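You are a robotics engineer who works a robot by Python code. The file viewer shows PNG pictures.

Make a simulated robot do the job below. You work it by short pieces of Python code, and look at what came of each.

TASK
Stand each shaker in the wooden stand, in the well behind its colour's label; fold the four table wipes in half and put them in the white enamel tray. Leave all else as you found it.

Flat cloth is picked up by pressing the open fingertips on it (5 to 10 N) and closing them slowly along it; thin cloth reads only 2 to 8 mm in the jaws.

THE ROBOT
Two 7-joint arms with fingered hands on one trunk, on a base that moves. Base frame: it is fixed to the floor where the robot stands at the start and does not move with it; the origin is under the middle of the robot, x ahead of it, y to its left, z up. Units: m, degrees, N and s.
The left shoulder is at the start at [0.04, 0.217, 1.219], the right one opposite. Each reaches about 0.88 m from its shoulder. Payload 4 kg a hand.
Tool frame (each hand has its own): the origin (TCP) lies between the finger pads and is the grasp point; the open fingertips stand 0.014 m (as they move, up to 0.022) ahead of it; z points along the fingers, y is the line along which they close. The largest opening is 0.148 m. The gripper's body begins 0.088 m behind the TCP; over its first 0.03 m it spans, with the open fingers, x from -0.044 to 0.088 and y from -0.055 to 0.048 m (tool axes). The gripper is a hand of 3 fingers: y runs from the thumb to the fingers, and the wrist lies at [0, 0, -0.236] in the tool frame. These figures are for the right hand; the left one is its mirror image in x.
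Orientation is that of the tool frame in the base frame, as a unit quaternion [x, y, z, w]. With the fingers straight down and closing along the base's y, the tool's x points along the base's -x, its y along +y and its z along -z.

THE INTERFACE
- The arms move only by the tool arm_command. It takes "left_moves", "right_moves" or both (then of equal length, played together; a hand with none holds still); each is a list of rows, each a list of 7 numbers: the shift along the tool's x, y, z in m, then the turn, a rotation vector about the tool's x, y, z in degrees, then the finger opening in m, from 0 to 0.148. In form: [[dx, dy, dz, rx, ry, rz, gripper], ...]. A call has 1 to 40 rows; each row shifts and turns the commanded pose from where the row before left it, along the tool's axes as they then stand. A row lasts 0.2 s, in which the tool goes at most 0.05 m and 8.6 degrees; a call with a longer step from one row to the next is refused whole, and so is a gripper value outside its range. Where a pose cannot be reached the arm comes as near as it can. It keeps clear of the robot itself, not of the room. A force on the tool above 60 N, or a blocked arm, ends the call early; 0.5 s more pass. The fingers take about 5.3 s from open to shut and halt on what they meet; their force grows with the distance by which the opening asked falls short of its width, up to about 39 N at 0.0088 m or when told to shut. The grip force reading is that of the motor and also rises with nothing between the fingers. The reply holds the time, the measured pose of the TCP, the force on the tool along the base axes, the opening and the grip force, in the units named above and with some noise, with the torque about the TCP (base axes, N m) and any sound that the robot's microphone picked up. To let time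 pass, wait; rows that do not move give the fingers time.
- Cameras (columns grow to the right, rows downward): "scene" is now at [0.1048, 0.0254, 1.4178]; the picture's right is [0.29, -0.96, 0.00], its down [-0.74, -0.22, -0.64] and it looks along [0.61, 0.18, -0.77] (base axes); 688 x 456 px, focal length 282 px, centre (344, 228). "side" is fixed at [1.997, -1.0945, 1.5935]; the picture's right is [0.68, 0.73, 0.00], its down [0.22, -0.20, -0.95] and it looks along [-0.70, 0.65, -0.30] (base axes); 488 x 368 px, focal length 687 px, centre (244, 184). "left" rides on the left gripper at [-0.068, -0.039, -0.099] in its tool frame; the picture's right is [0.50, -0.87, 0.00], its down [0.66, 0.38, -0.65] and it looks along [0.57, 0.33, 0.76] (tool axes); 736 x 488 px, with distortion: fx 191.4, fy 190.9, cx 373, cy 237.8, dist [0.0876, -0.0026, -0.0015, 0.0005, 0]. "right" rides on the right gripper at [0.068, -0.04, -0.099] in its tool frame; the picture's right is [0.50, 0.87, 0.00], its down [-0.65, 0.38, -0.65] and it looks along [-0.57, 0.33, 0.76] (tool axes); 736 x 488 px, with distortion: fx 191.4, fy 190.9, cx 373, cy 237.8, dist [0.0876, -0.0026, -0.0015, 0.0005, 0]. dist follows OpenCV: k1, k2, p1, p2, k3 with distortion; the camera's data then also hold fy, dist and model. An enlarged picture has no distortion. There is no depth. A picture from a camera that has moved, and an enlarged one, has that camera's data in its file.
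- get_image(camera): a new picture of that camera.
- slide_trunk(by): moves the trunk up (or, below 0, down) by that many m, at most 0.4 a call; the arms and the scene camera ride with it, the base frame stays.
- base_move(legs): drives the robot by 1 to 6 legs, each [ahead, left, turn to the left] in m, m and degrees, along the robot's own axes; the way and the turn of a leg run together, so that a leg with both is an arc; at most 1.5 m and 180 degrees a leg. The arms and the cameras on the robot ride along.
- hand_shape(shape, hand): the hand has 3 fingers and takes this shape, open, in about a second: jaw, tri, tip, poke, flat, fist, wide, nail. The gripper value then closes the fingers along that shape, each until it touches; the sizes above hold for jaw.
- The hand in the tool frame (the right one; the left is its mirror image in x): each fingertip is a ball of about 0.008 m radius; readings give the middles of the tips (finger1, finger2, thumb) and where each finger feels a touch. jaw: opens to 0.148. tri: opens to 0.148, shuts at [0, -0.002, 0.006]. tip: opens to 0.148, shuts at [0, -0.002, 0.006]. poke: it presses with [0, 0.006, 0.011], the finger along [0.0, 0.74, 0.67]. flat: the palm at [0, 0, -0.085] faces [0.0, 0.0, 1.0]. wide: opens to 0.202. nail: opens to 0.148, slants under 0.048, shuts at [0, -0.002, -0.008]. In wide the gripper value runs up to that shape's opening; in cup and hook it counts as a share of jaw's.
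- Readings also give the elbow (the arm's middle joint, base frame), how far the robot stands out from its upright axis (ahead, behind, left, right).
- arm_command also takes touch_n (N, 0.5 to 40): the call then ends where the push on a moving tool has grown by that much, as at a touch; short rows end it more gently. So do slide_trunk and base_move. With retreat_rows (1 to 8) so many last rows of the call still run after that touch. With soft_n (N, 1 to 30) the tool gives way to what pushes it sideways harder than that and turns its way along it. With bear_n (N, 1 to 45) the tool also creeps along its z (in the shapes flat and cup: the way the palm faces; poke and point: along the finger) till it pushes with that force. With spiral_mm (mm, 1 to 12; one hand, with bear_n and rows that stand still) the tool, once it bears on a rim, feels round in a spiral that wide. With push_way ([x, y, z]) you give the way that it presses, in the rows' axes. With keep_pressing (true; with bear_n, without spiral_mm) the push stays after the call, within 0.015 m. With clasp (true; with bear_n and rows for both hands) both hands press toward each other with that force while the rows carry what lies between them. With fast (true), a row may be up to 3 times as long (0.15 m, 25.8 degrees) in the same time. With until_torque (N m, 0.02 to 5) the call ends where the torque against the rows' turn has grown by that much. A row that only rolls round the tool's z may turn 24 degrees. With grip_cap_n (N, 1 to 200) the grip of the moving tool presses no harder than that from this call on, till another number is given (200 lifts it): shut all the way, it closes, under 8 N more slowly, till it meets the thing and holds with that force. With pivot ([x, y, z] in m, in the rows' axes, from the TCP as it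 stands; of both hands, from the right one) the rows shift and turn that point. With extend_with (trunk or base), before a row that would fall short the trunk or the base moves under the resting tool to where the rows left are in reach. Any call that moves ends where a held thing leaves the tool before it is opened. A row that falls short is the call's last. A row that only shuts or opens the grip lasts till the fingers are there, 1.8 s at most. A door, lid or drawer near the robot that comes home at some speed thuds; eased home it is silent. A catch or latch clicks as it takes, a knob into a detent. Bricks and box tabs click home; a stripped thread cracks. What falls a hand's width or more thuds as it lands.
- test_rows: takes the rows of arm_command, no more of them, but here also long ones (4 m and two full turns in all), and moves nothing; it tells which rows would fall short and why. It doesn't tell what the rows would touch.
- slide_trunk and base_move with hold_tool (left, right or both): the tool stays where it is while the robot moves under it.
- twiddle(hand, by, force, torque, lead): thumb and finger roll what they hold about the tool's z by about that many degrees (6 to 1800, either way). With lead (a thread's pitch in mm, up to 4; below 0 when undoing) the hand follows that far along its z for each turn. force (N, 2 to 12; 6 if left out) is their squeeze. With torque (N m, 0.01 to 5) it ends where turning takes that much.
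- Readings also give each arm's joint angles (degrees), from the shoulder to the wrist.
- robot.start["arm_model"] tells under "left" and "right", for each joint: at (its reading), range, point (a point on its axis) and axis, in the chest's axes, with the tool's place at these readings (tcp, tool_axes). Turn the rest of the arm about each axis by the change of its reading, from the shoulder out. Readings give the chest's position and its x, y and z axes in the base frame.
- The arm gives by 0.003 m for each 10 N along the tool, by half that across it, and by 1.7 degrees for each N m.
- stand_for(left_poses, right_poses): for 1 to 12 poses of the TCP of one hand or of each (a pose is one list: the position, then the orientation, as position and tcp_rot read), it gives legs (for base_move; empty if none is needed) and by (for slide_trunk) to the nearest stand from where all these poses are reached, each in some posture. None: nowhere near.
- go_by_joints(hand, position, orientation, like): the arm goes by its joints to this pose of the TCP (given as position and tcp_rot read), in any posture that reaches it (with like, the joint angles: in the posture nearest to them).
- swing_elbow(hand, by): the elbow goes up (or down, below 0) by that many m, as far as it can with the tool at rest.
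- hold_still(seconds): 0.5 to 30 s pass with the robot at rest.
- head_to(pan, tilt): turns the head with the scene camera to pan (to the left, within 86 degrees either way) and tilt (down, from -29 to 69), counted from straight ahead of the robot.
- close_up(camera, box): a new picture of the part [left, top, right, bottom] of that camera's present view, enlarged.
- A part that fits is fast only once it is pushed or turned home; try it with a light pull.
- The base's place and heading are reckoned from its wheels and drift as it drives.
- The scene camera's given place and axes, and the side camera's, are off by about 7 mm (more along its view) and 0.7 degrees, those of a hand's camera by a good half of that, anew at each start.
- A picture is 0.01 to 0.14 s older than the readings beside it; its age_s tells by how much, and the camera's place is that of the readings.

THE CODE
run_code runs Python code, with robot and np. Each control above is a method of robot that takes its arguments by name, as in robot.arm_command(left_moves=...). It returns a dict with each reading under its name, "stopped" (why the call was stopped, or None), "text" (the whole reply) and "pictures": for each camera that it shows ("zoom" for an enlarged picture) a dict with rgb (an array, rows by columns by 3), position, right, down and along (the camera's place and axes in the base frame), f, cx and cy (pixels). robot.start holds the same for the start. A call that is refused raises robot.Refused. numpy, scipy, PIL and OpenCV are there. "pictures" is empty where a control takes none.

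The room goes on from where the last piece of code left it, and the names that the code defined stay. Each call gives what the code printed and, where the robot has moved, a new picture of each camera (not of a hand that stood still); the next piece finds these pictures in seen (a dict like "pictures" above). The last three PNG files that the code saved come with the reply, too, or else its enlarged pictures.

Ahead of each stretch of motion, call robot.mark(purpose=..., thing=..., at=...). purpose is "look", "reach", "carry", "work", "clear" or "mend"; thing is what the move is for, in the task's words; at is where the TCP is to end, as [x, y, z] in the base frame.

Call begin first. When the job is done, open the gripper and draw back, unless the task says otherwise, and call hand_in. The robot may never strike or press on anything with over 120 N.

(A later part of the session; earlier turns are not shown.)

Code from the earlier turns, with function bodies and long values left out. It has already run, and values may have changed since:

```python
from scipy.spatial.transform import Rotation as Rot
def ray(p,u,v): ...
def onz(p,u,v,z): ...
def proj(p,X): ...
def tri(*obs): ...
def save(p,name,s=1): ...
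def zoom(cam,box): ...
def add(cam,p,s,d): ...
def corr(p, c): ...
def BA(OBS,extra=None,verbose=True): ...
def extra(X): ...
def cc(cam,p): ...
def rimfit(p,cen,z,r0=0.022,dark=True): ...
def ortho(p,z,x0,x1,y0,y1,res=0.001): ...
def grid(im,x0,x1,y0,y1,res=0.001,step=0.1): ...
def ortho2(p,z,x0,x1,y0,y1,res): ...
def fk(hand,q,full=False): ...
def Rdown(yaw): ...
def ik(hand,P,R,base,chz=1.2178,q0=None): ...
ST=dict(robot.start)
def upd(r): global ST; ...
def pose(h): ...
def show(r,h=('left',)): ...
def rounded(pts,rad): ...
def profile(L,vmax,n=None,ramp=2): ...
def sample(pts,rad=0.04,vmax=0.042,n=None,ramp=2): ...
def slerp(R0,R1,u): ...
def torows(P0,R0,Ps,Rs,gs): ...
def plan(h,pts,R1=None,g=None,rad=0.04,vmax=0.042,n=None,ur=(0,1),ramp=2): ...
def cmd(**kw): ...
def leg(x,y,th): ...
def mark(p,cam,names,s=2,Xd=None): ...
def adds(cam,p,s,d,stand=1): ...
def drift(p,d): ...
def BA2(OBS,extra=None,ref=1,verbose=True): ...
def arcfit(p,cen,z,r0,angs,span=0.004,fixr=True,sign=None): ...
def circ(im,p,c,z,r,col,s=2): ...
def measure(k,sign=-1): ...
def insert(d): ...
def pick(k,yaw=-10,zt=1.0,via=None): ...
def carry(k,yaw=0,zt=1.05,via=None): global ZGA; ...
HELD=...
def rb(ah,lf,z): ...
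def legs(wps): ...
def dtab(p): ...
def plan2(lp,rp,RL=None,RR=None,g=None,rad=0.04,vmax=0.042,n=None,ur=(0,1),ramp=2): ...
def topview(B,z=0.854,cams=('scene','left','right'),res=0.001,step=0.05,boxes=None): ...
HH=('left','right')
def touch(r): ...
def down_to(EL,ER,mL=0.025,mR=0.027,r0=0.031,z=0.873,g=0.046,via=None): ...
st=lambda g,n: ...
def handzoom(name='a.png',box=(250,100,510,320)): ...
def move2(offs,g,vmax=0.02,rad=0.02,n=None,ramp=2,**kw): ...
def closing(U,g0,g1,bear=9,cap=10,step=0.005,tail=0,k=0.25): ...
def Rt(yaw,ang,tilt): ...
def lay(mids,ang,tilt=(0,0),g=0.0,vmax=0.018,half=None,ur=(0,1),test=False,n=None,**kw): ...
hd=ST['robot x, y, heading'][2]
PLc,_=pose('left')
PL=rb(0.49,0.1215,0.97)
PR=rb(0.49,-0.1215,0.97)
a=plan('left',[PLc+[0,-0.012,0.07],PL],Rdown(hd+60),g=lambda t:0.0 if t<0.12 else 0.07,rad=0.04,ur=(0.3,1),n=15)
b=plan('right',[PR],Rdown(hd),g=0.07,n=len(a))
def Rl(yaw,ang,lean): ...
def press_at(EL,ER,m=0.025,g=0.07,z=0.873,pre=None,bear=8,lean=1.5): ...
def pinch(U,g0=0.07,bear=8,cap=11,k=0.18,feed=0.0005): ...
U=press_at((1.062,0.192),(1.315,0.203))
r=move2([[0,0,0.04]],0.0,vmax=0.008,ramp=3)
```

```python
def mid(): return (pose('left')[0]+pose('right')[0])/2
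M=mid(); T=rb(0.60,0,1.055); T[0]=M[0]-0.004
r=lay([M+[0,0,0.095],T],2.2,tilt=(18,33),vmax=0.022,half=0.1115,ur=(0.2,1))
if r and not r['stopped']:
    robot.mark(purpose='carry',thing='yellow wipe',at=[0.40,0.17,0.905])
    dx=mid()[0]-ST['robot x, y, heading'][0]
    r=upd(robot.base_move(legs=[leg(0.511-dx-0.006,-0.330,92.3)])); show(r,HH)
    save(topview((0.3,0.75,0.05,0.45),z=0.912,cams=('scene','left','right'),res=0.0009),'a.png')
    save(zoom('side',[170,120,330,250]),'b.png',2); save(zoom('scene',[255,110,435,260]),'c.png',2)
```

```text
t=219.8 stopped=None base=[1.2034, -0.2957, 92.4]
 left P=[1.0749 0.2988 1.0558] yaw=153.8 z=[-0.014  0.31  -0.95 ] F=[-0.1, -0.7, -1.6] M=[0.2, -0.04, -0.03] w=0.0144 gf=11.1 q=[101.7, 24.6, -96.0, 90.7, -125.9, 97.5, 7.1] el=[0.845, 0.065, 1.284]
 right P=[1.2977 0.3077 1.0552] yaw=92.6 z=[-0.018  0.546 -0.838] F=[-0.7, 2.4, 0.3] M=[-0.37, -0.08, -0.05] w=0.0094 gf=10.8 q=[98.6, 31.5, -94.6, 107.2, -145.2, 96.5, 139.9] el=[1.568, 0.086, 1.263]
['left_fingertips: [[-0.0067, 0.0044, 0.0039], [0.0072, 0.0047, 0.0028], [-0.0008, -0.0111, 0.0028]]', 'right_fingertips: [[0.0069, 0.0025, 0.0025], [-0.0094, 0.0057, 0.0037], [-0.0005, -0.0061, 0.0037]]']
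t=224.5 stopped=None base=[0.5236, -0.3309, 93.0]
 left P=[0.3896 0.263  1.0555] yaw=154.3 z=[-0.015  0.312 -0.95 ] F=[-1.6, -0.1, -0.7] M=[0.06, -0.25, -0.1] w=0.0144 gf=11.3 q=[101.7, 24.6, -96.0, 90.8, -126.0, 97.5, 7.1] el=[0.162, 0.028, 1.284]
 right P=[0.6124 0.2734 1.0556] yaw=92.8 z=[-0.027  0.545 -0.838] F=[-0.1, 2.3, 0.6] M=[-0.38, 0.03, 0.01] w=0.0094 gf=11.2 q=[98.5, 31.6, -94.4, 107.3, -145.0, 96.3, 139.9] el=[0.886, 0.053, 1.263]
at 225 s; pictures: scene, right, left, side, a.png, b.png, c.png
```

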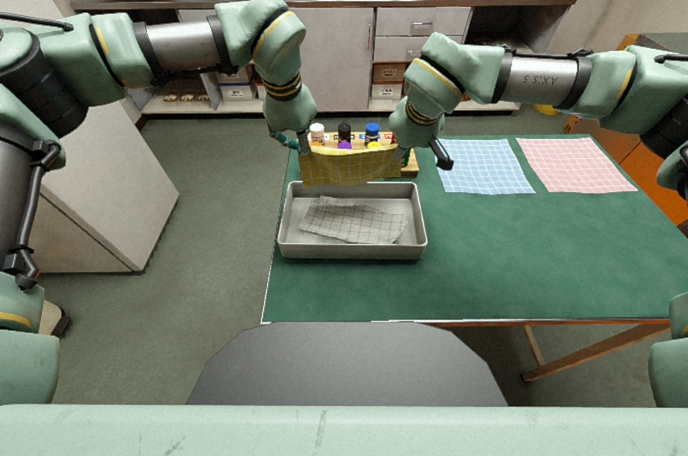

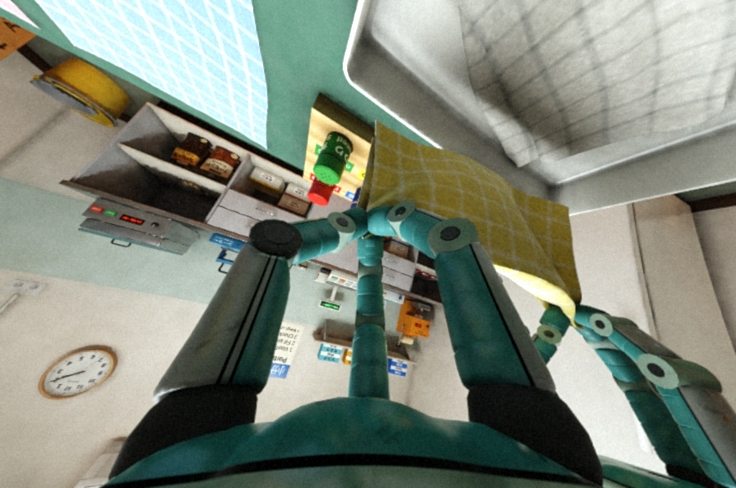

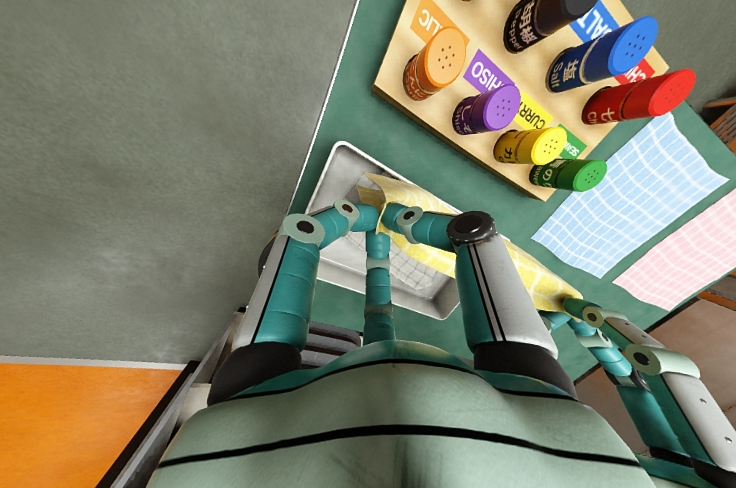

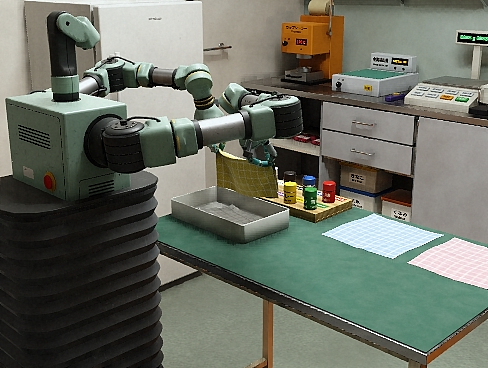

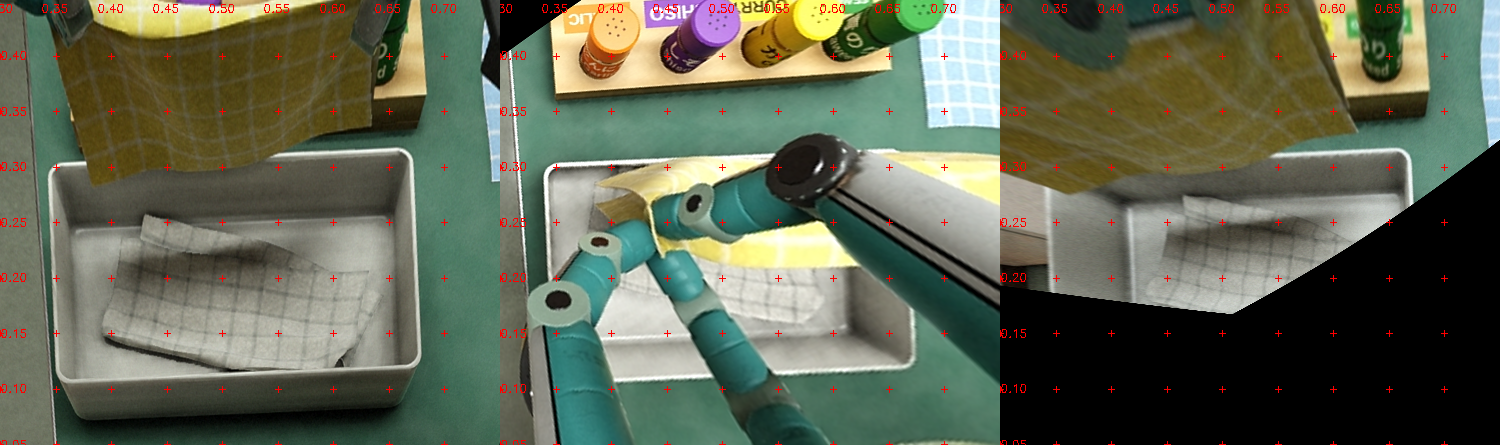

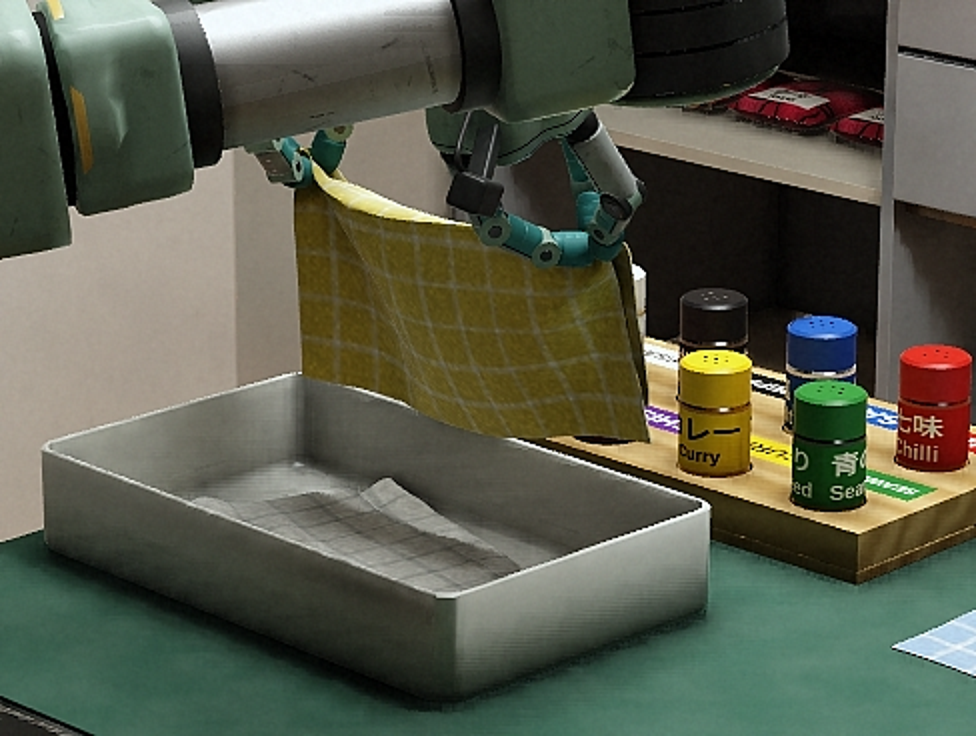

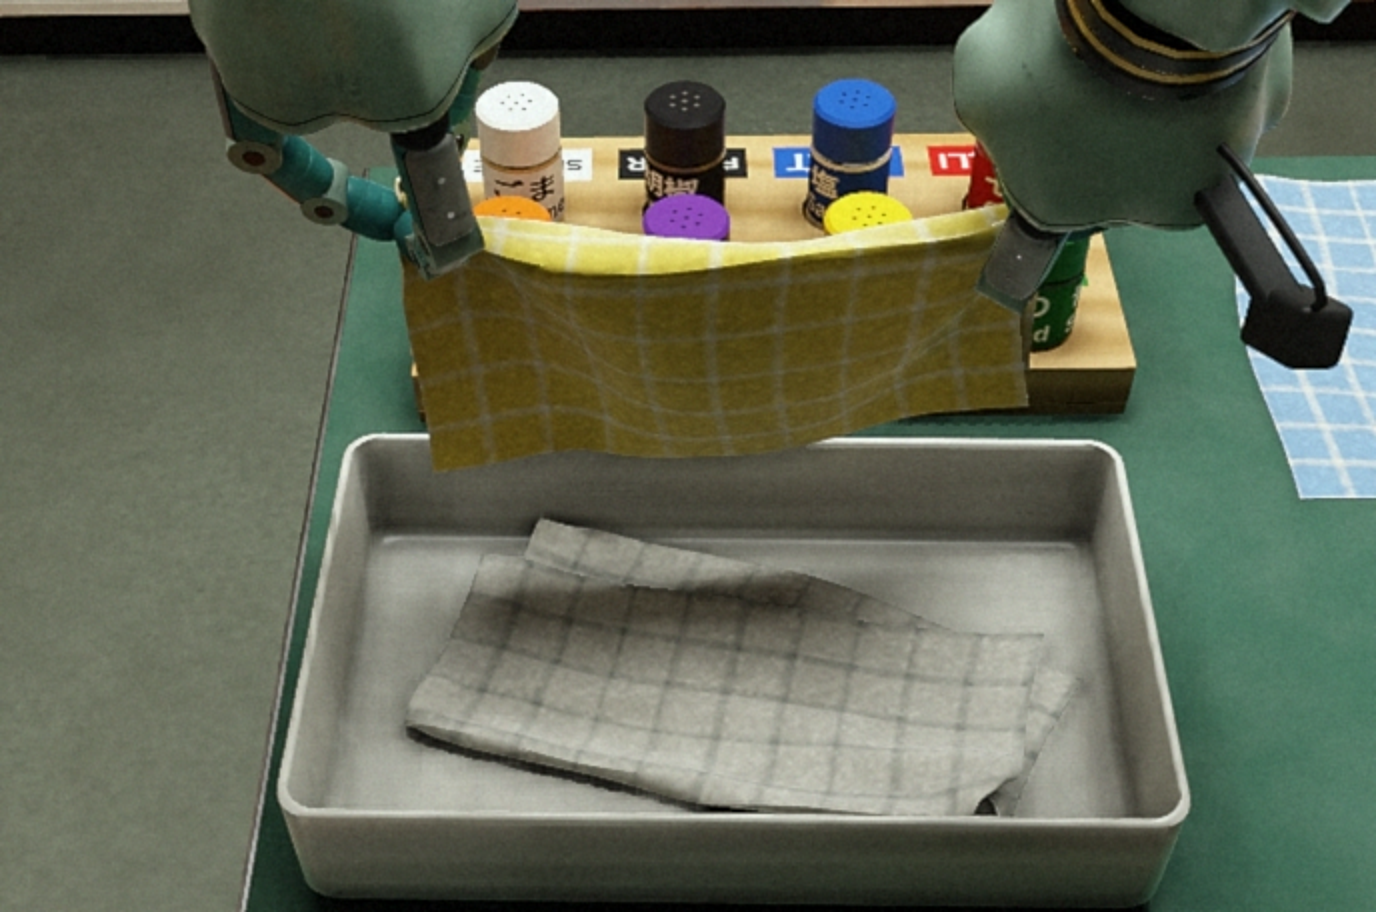

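```python
r=lay([(0.504,0.335,1.05),(0.504,0.335,1.0),(0.505,0.295,0.965),(0.507,0.24,0.945),(0.509,0.188,0.928)],2.2,tilt=(18,30),vmax=0.02)
handzoom(box=(180,20,580,360)); save(zoom('side',[150,160,310,270]),'b.png',2); save(topview((0.33,0.72,0.08,0.36),z=0.862,cams=('scene','left'),res=0.0005),'c.png')
```

```text
t=228.4 stopped=None base=[0.5236, -0.3309, 93.0]
 left P=[0.3975 0.1835 0.9282] yaw=153.5 z=[-0.014  0.307 -0.952] F=[-0.1, 0.5, -1.0] M=[-0.01, 0.0, -0.02] w=0.0144 gf=11.2 q=[89.4, 28.5, -101.1, 110.1, -140.4, 92.3, 27.3] el=[0.139, 0.024, 1.208]
 right P=[0.6209 0.1923 0.9279] yaw=92.3 z=[-0.023  0.501 -0.865] F=[0.2, 3.0, 0.6] M=[-0.48, 0.08, 0.05] w=0.0094 gf=11.2 q=[85.1, 34.1, -100.7, 121.5, -161.2, 97.9, 154.4] el=[0.901, 0.048, 1.185]
['left_fingertips: [[-0.0067, 0.0044, 0.0039], [0.0072, 0.0047, 0.0028], [-0.0008, -0.0111, 0.0028]]', 'right_fingertips: [[0.0069, 0.0025, 0.0025], [-0.0094, 0.0057, 0.0037], [-0.0005, -0.0061, 0.0037]]']
at 228 s; pictures: scene, right, left, side, a.png, b.png, c.png
```

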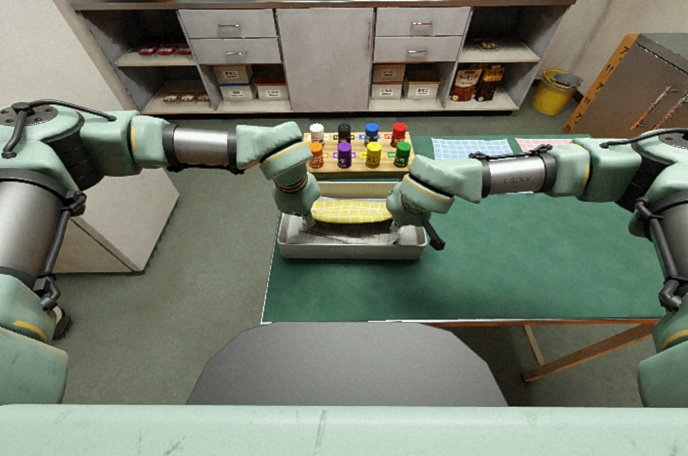

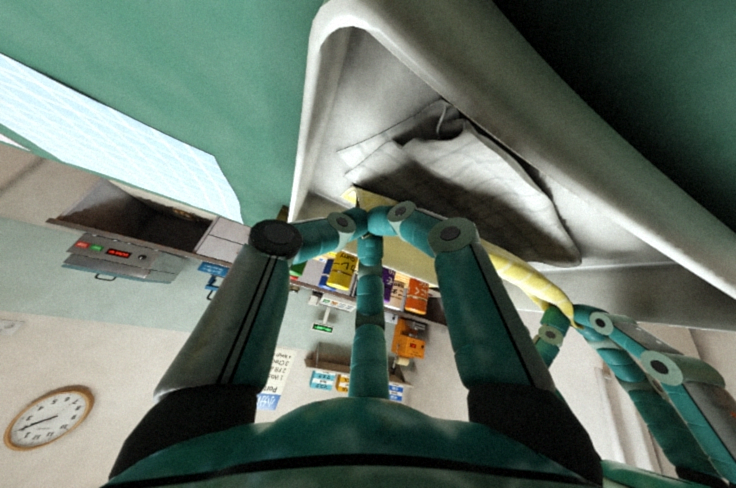

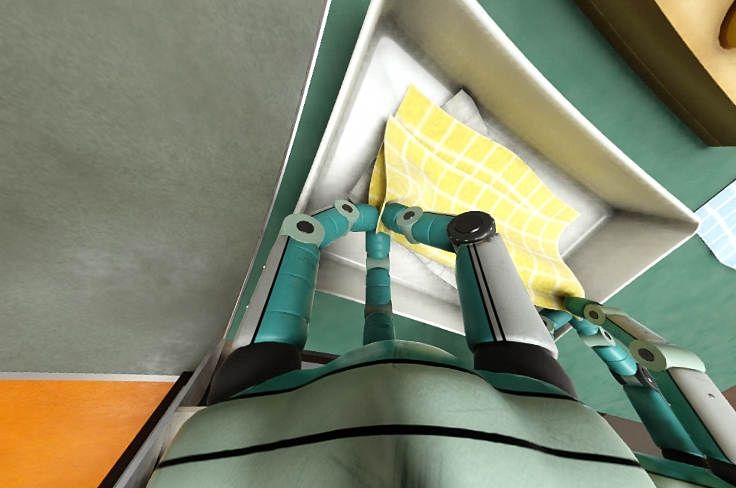

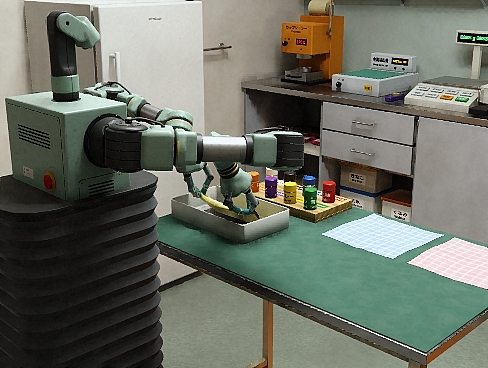

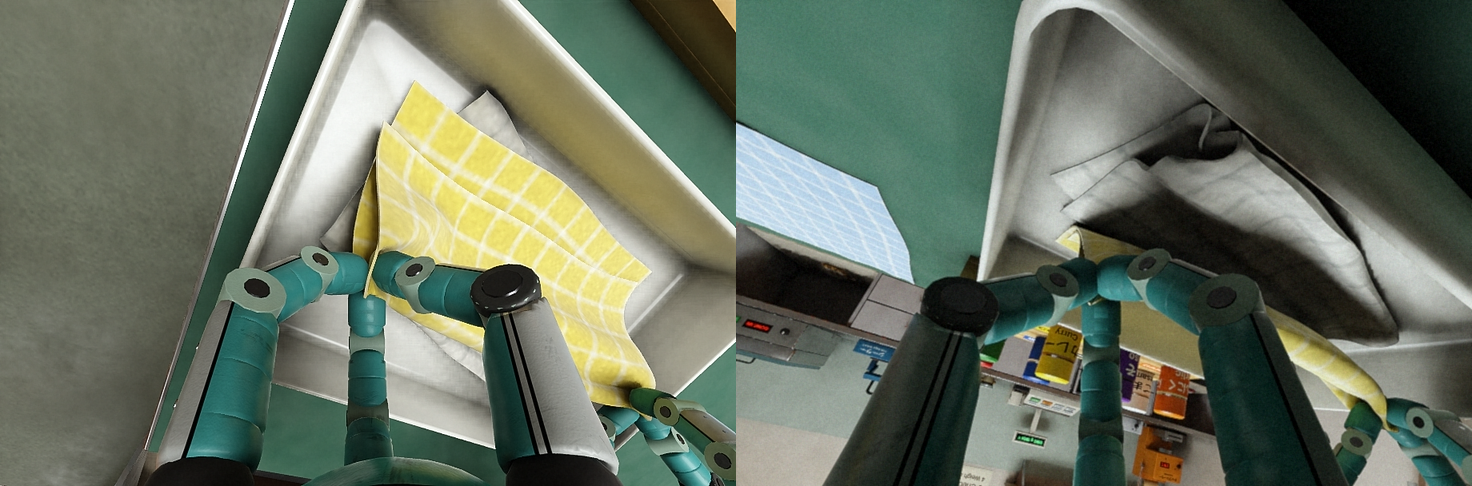

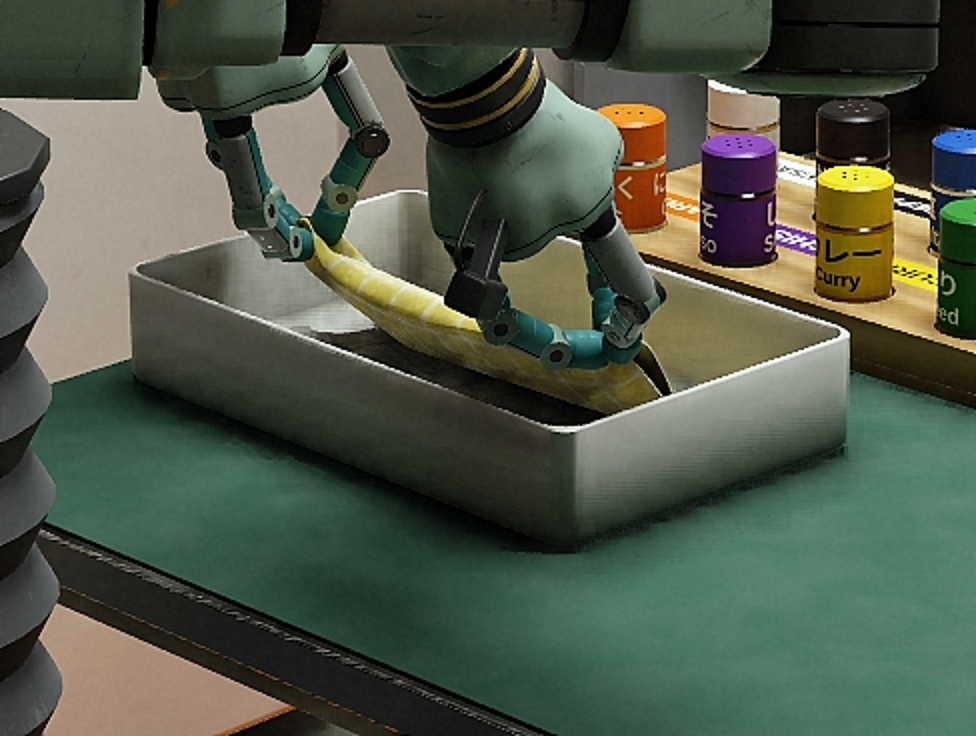

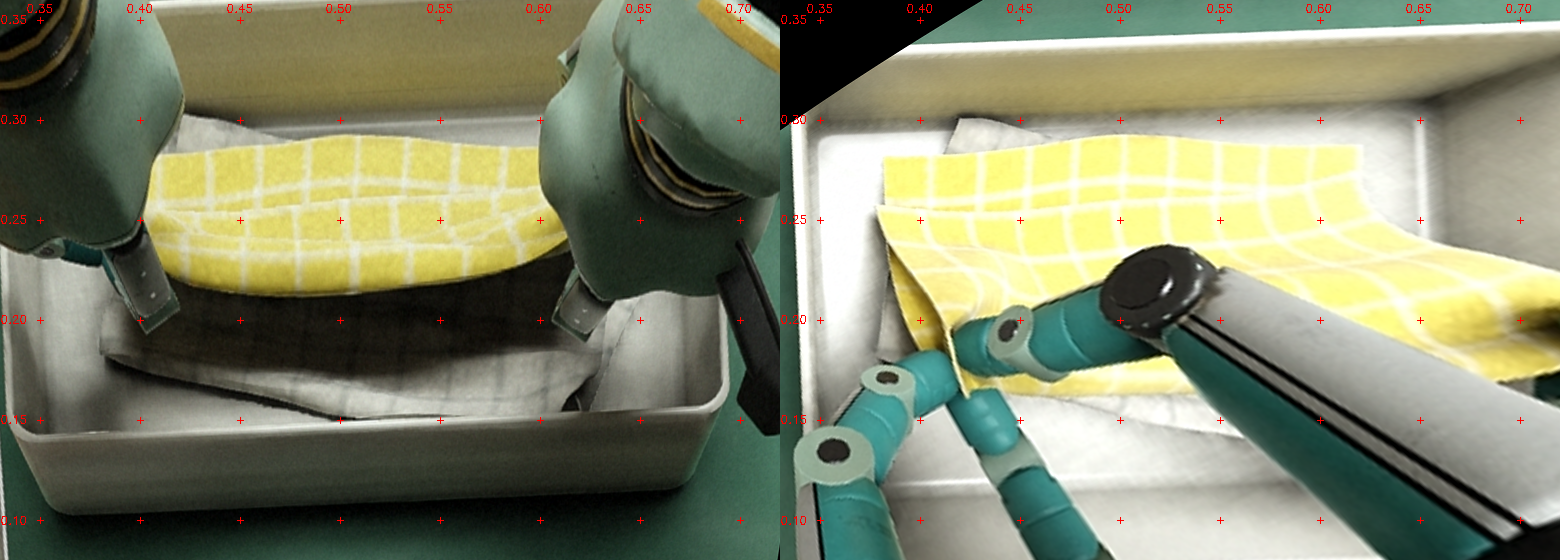

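```python
def letgo(x,y,z,ang):
    r=lay([(x,y,z)],ang,tilt=(10,10),vmax=0.009)
    if r is None or r['stopped']: return None
    robot.mark(purpose='clear',thing=HELD+' wipe',at=[x-0.11,y,0.97])
    r=cmd(left_moves=[[0,0,0,0,0,0,0.034]],right_moves=[[0,0,0,0,0,0,0.034]]); show(r,HH)
    return r
HELD='yellow'
r=letgo(0.5085,0.176,0.908,2.2)
if r:
    r=lay([(0.509,0.160,0.928),(0.509,0.155,0.97)],2.2,tilt=(0,0),g=lambda t:0.034 if t<0.4 else 0.05,vmax=0.02)
save(zoom('scene',[265,165,435,275]),'a.png',2); save(topview((0.33,0.72,0.08,0.36),z=0.862,cams=('left','right'),res=0.0005),'c.png')
```

```text
t=229.8 stopped=None base=[0.5236, -0.3309, 93.0]
 left P=[0.3973 0.1719 0.9083] yaw=152.4 z=[-0.005  0.176 -0.984] F=[-0.8, 0.1, -0.2] M=[-0.01, -0.13, -0.02] w=0.0144 gf=10.9 q=[87.4, 27.7, -100.4, 105.1, -133.1, 92.1, 21.6] el=[0.143, 0.025, 1.197]
 right P=[0.62   0.1803 0.9083] yaw=92.0 z=[-0.01   0.173 -0.985] F=[0.7, 0.6, 0.5] M=[-0.07, 0.14, 0.04] w=0.009 gf=10.8 q=[84.0, 31.9, -95.7, 107.3, -137.1, 96.9, 139.2] el=[0.887, 0.054, 1.181]
['left_fingertips: [[-0.0067, 0.0044, 0.0039], [0.0072, 0.0047, 0.0028], [-0.0008, -0.0111, 0.0028]]', 'right_fingertips: [[0.0069, 0.0025, 0.0025], [-0.0094, 0.0057, 0.0037], [-0.0005, -0.0061, 0.0037]]']
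t=230.7 stopped=None base=[0.5236, -0.3309, 93.0]
 left P=[0.3973 0.1719 0.9082] yaw=152.4 z=[-0.004  0.175 -0.985] F=[-0.8, -0.1, -0.1] M=[0.02, -0.11, -0.01] w=0.0355 gf=0.0 q=[87.4, 27.7, -100.4, 105.1, -133.1, 92.1, 21.7] el=[0.143, 0.025, 1.197]
 right P=[0.6199 0.1804 0.908 ] yaw=92.0 z=[-0.009  0.172 -0.985] F=[0.6, 0.5, 0.7] M=[-0.08, 0.11, 0.03] w=0.0347 gf=0.1 q=[84.0, 31.8, -95.7, 107.2, -137.0, 97.0, 139.1] el=[0.887, 0.054, 1.181]
t=232.4 stopped=None base=[0.5236, -0.3309, 93.0]
 left P=[0.3978 0.151  0.9696] yaw=152.2 z=[-0.001  0.002 -1.   ] F=[-0.1, 0.8, -0.9] M=[-0.13, -0.01, -0.01] w=0.0511 gf=0.0 q=[94.2, 27.2, -97.6, 101.9, -119.1, 100.7, 12.4] el=[0.147, 0.027, 1.238]
 right P=[0.6206 0.1589 0.9702] yaw=91.9 z=[ 0.001  0.001 -1.   ] F=[0.5, 0.3, 0.1] M=[-0.04, 0.08, -0.01] w=0.0503 gf=0.0 q=[91.8, 31.1, -94.1, 104.3, -122.6, 104.7, 131.3] el=[0.883, 0.058, 1.225]
['left_fingertips: [[-0.0284, 0.016, 0.0058], [0.0291, 0.0171, 0.006], [0.0001, -0.033, 0.0055]]', 'right_fingertips: [[0.0288, 0.0159, 0.0057], [-0.0299, 0.0158, 0.007], [-0.0006, -0.0332, 0.0063]]']
at 232 s; pictures: scene, right, left, side, a.png, c.png
```

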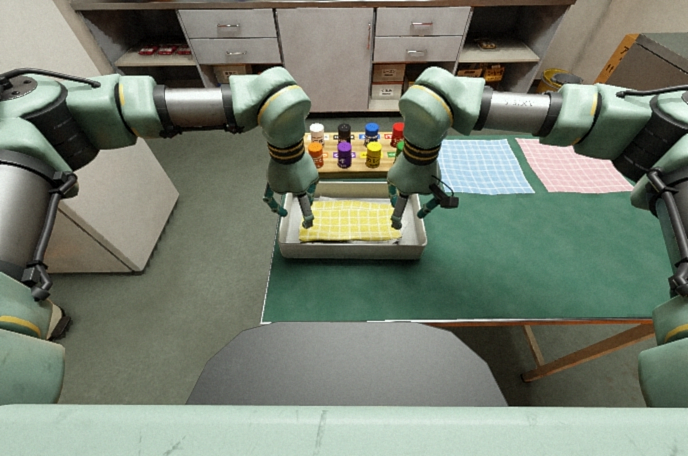

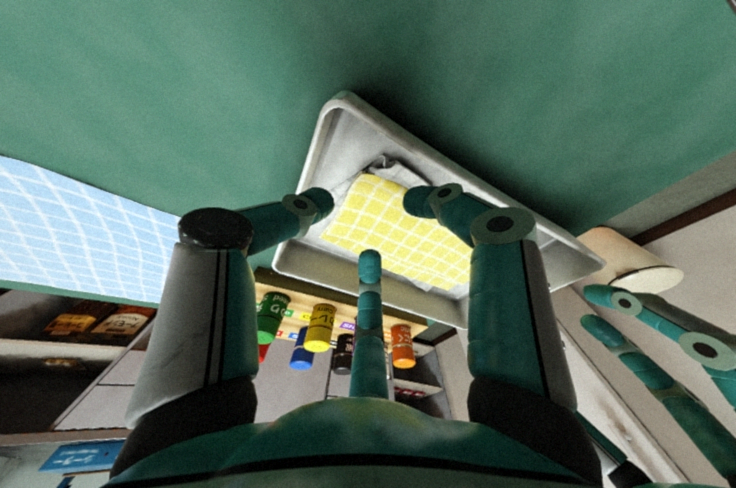

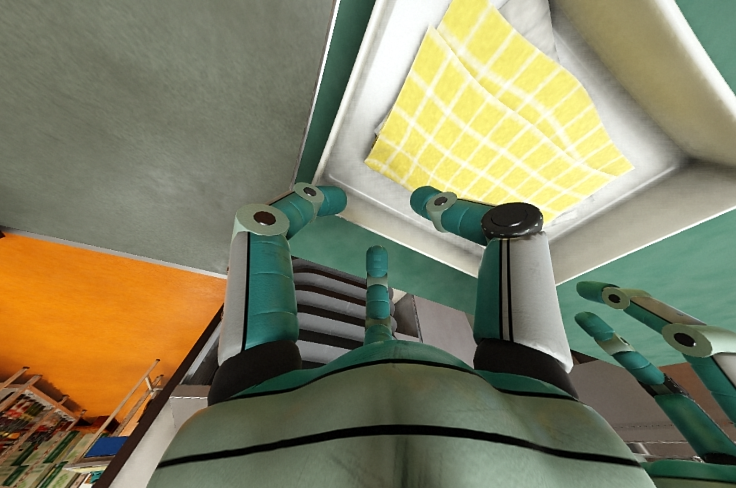

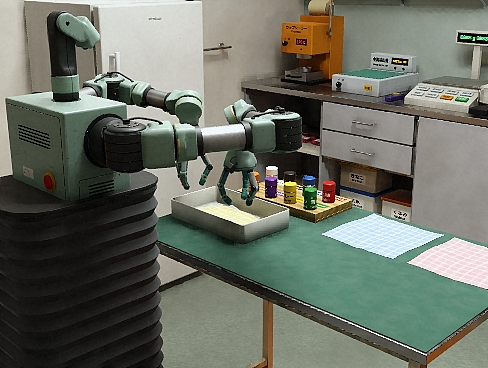

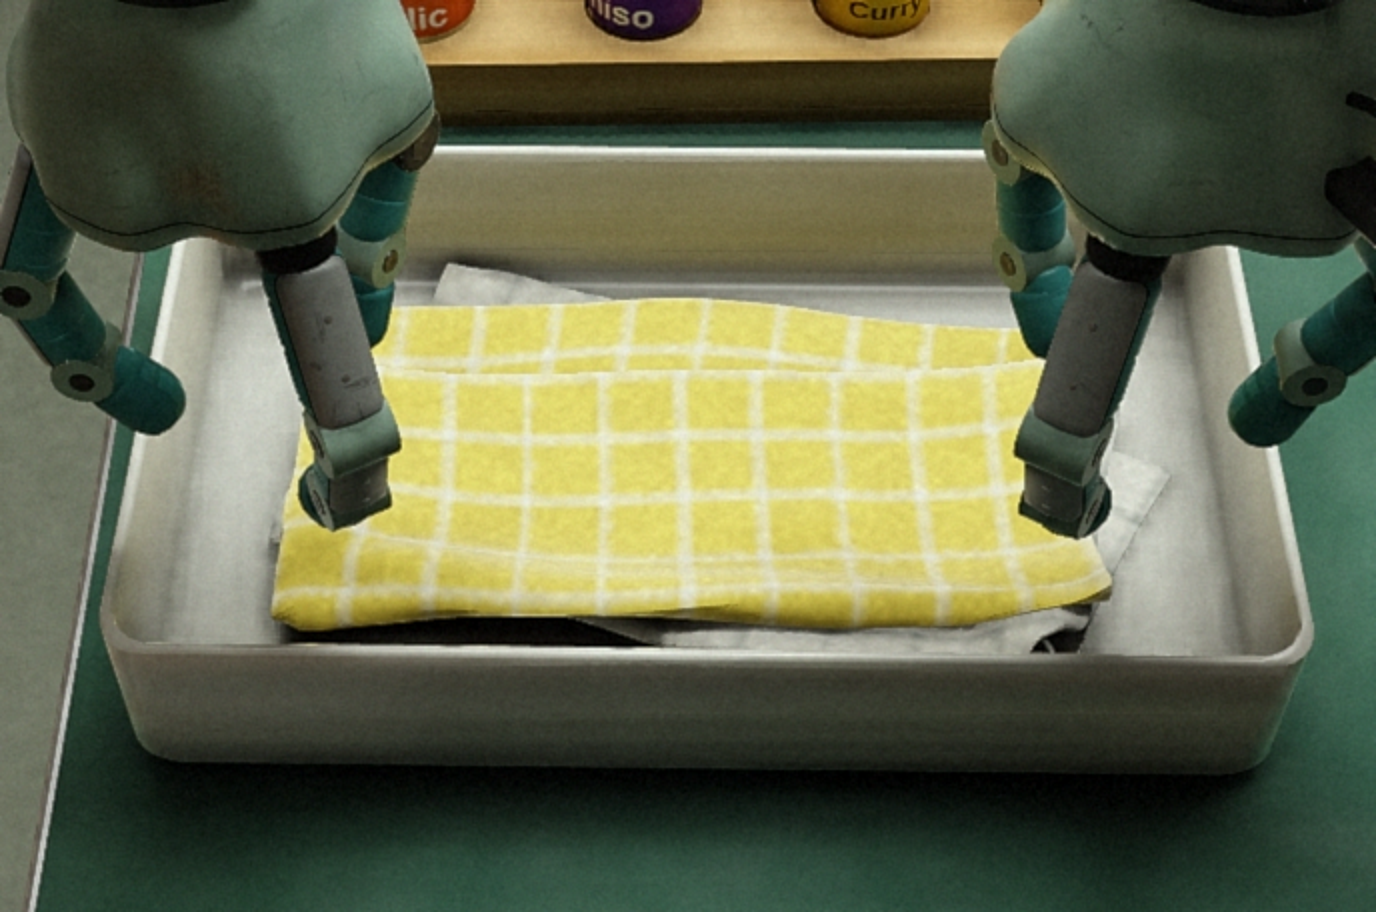

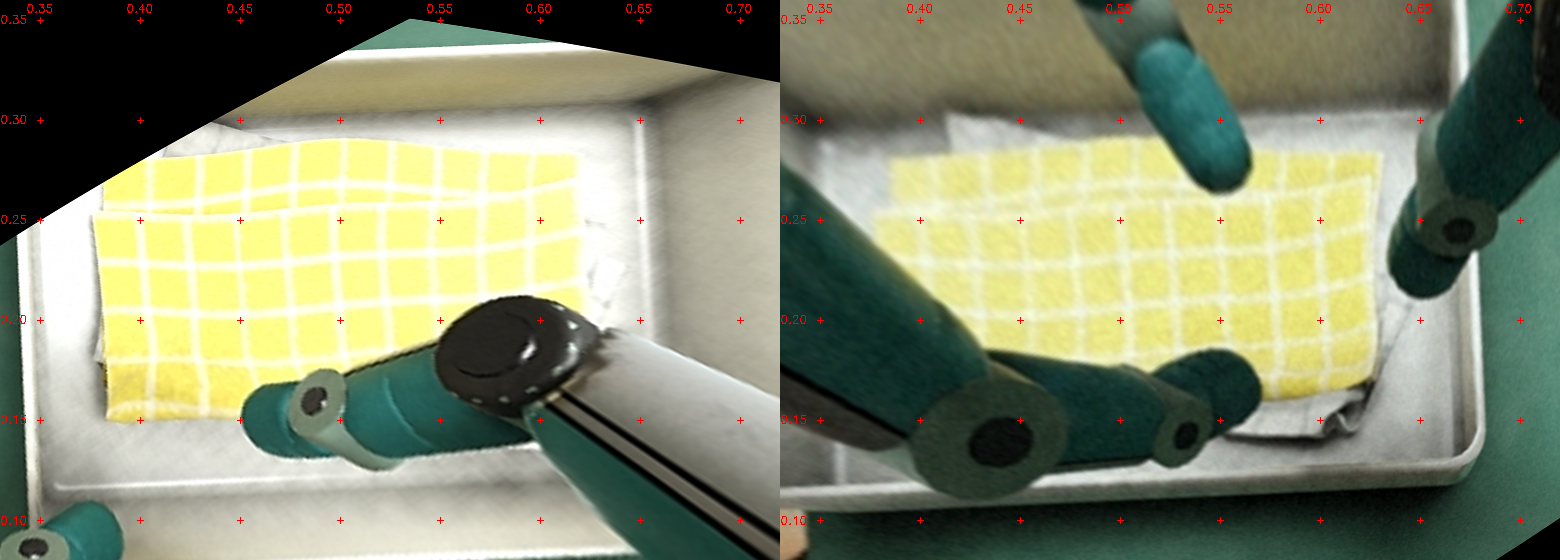

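```python
robot.mark(purpose='reach',thing='blue wipe',at=[0.80,0.385,0.878])
r=upd(robot.base_move(legs=[leg(0.925,-0.305,92.3)])); show(r,HH)
save(topview((0.68,1.12,0.25,0.65),res=0.0008,cams=('scene','right')),'a.png')
```

```text
t=235.2 stopped=None base=[0.9203, -0.3031, 92.9]
 left P=[0.7946 0.183  0.9694] yaw=152.0 z=[-0.001  0.002 -1.   ] F=[-0.2, 0.0, -0.2] M=[0.01, -0.02, 0.01] w=0.0511 gf=0.0 q=[94.2, 27.2, -97.7, 101.9, -119.1, 100.7, 12.4] el=[0.545, 0.06, 1.238]
 right P=[1.0172 0.1903 0.9708] yaw=91.8 z=[ 0.004  0.001 -1.   ] F=[1.1, 0.6, -0.3] M=[-0.09, 0.19, 0.02] w=0.0503 gf=0.1 q=[91.8, 31.0, -94.1, 104.2, -122.6, 104.7, 131.3] el=[1.281, 0.088, 1.226]
at 235 s; pictures: scene, right, left, side, a.png
```

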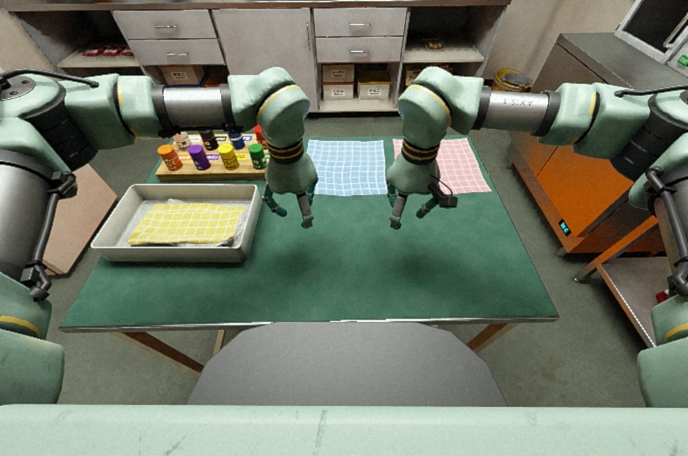

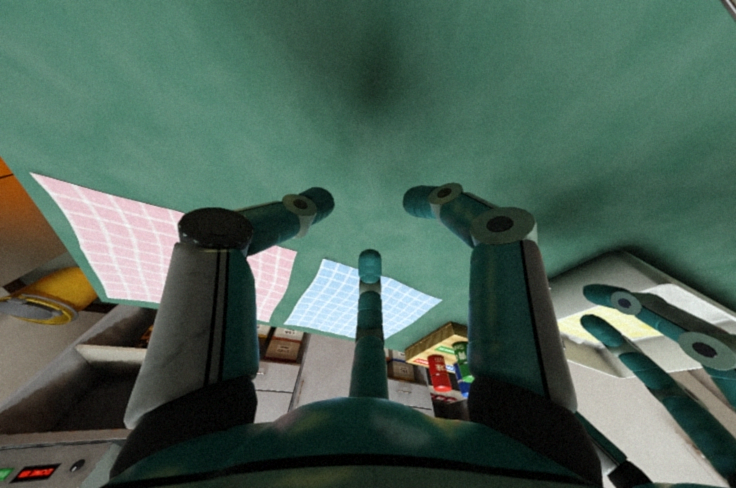

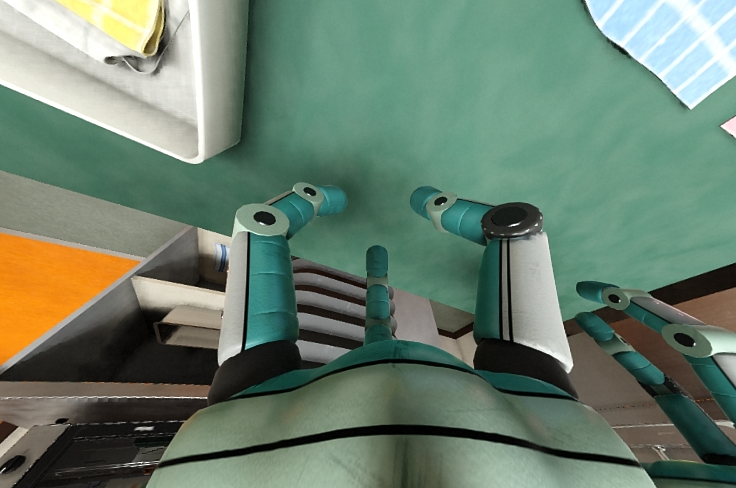

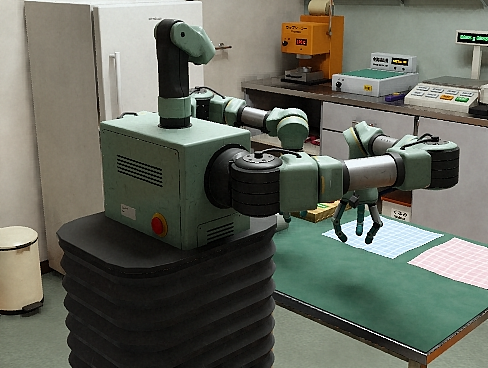

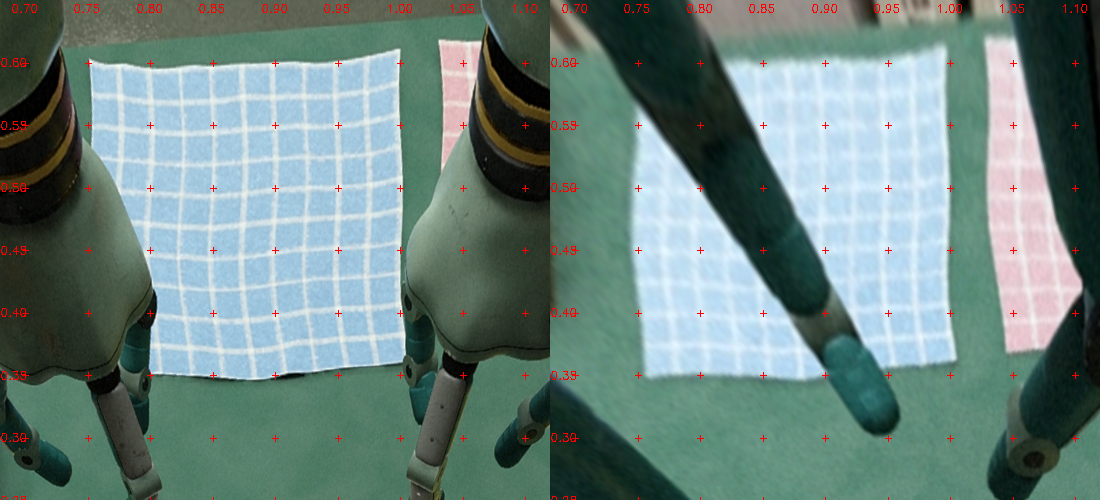

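```python
def slide(c,ang,vec,half=0.1005,name='blue'):
    M=mid()
    r=lay([(c[0],c[1]-0.01,0.925),(c[0],c[1],0.884)],ang,tilt=(24,24),g=0.05,vmax=0.04,half=half,ur=(0,0.7))
    if r is None or r['stopped']: return None
    robot.mark(purpose='work',thing=name+' wipe',at=[c[0]-half+vec[0],c[1]+vec[1],0.878])
    out={}; u=profile(np.linalg.norm(vec),0.02,None,2); du=np.diff(np.r_[0,u])
    for h in HH:
        P0,R0=pose(h); d=R0.T@np.r_[vec,0]
        out[h+'_moves']=st(0.05,4)+[[*map(float,d*t),0,0,0,0.05] for t in du]
    r=cmd(bear_n=4,**out); show(r,HH); touch(r); return r
r=slide((0.881,0.399),2.5,np.array([0.02,-0.17]))
save(topview((0.7,1.1,0.12,0.5),res=0.0008),'a.png'); save(zoom('side',[265,205,425,320]),'b.png',2)
```

```text
t=237.5 stopped=None base=[0.9205, -0.3031, 92.9]
 left P=[0.782  0.3948 0.8843] yaw=154.7 z=[-0.018  0.405 -0.914] F=[-1.0, -0.4, -0.8] M=[0.11, -0.15, -0.07] w=0.0511 gf=0.2 q=[82.1, 15.7, -97.7, 63.3, -133.1, 73.7, 4.3] el=[0.614, 0.081, 1.164]
 right P=[0.9833 0.4037 0.8838] yaw=92.5 z=[-0.02   0.409 -0.912] F=[0.2, 1.5, 0.7] M=[-0.27, 0.04, 0.04] w=0.0503 gf=0.0 q=[79.6, 15.4, -92.6, 63.5, -138.6, 77.3, 123.5] el=[1.185, 0.109, 1.151]
['left_fingertips: [[-0.0284, 0.016, 0.0058], [0.0291, 0.0171, 0.006], [0.0001, -0.033, 0.0055]]', 'right_fingertips: [[0.0288, 0.0159, 0.0057], [-0.0299, 0.0158, 0.007], [-0.0006, -0.0332, 0.0063]]']
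t=241.1 stopped=None base=[0.9205, -0.3028, 92.9]
 left P=[0.802  0.252  0.8673] yaw=155.4 z=[-0.008  0.433 -0.901] F=[-3.9, 19.9, 29.7] M=[0.07, -0.38, -0.02] w=0.0484 gf=0.1 q=[81.2, 26.3, -103.4, 104.1, -153.8, 85.3, 33.3] el=[0.55, 0.058, 1.159]
 right P=[0.9988 0.2608 0.8684] yaw=91.9 z=[-0.034  0.439 -0.898] F=[-2.6, 22.3, 32.5] M=[-0.46, 0.23, -0.18] w=0.0464 gf=0.0 q=[76.8, 29.5, -97.2, 105.8, -158.1, 89.8, 148.3] el=[1.272, 0.082, 1.138]
['left_fingertips: [[-0.03, 0.0131, 0.006], [0.0188, 0.0036, 0.001], [0.0001, -0.033, 0.0055]]', 'left_touch: [[-0.0275, 0.0172, 0.015], [0.0207, 0.0108, 0.0063], -]', 'right_fingertips: [[0.0142, 0.0145, 0.0011], [-0.0299, 0.0158, 0.007], [-0.001, -0.0322, 0.0061]]', 'right_touch: [[0.0205, 0.0126, 0.0084], -, [0.0047, -0.0353, 0.0156]]']
at 241 s; pictures: scene, right, left, side, a.png, b.png
```

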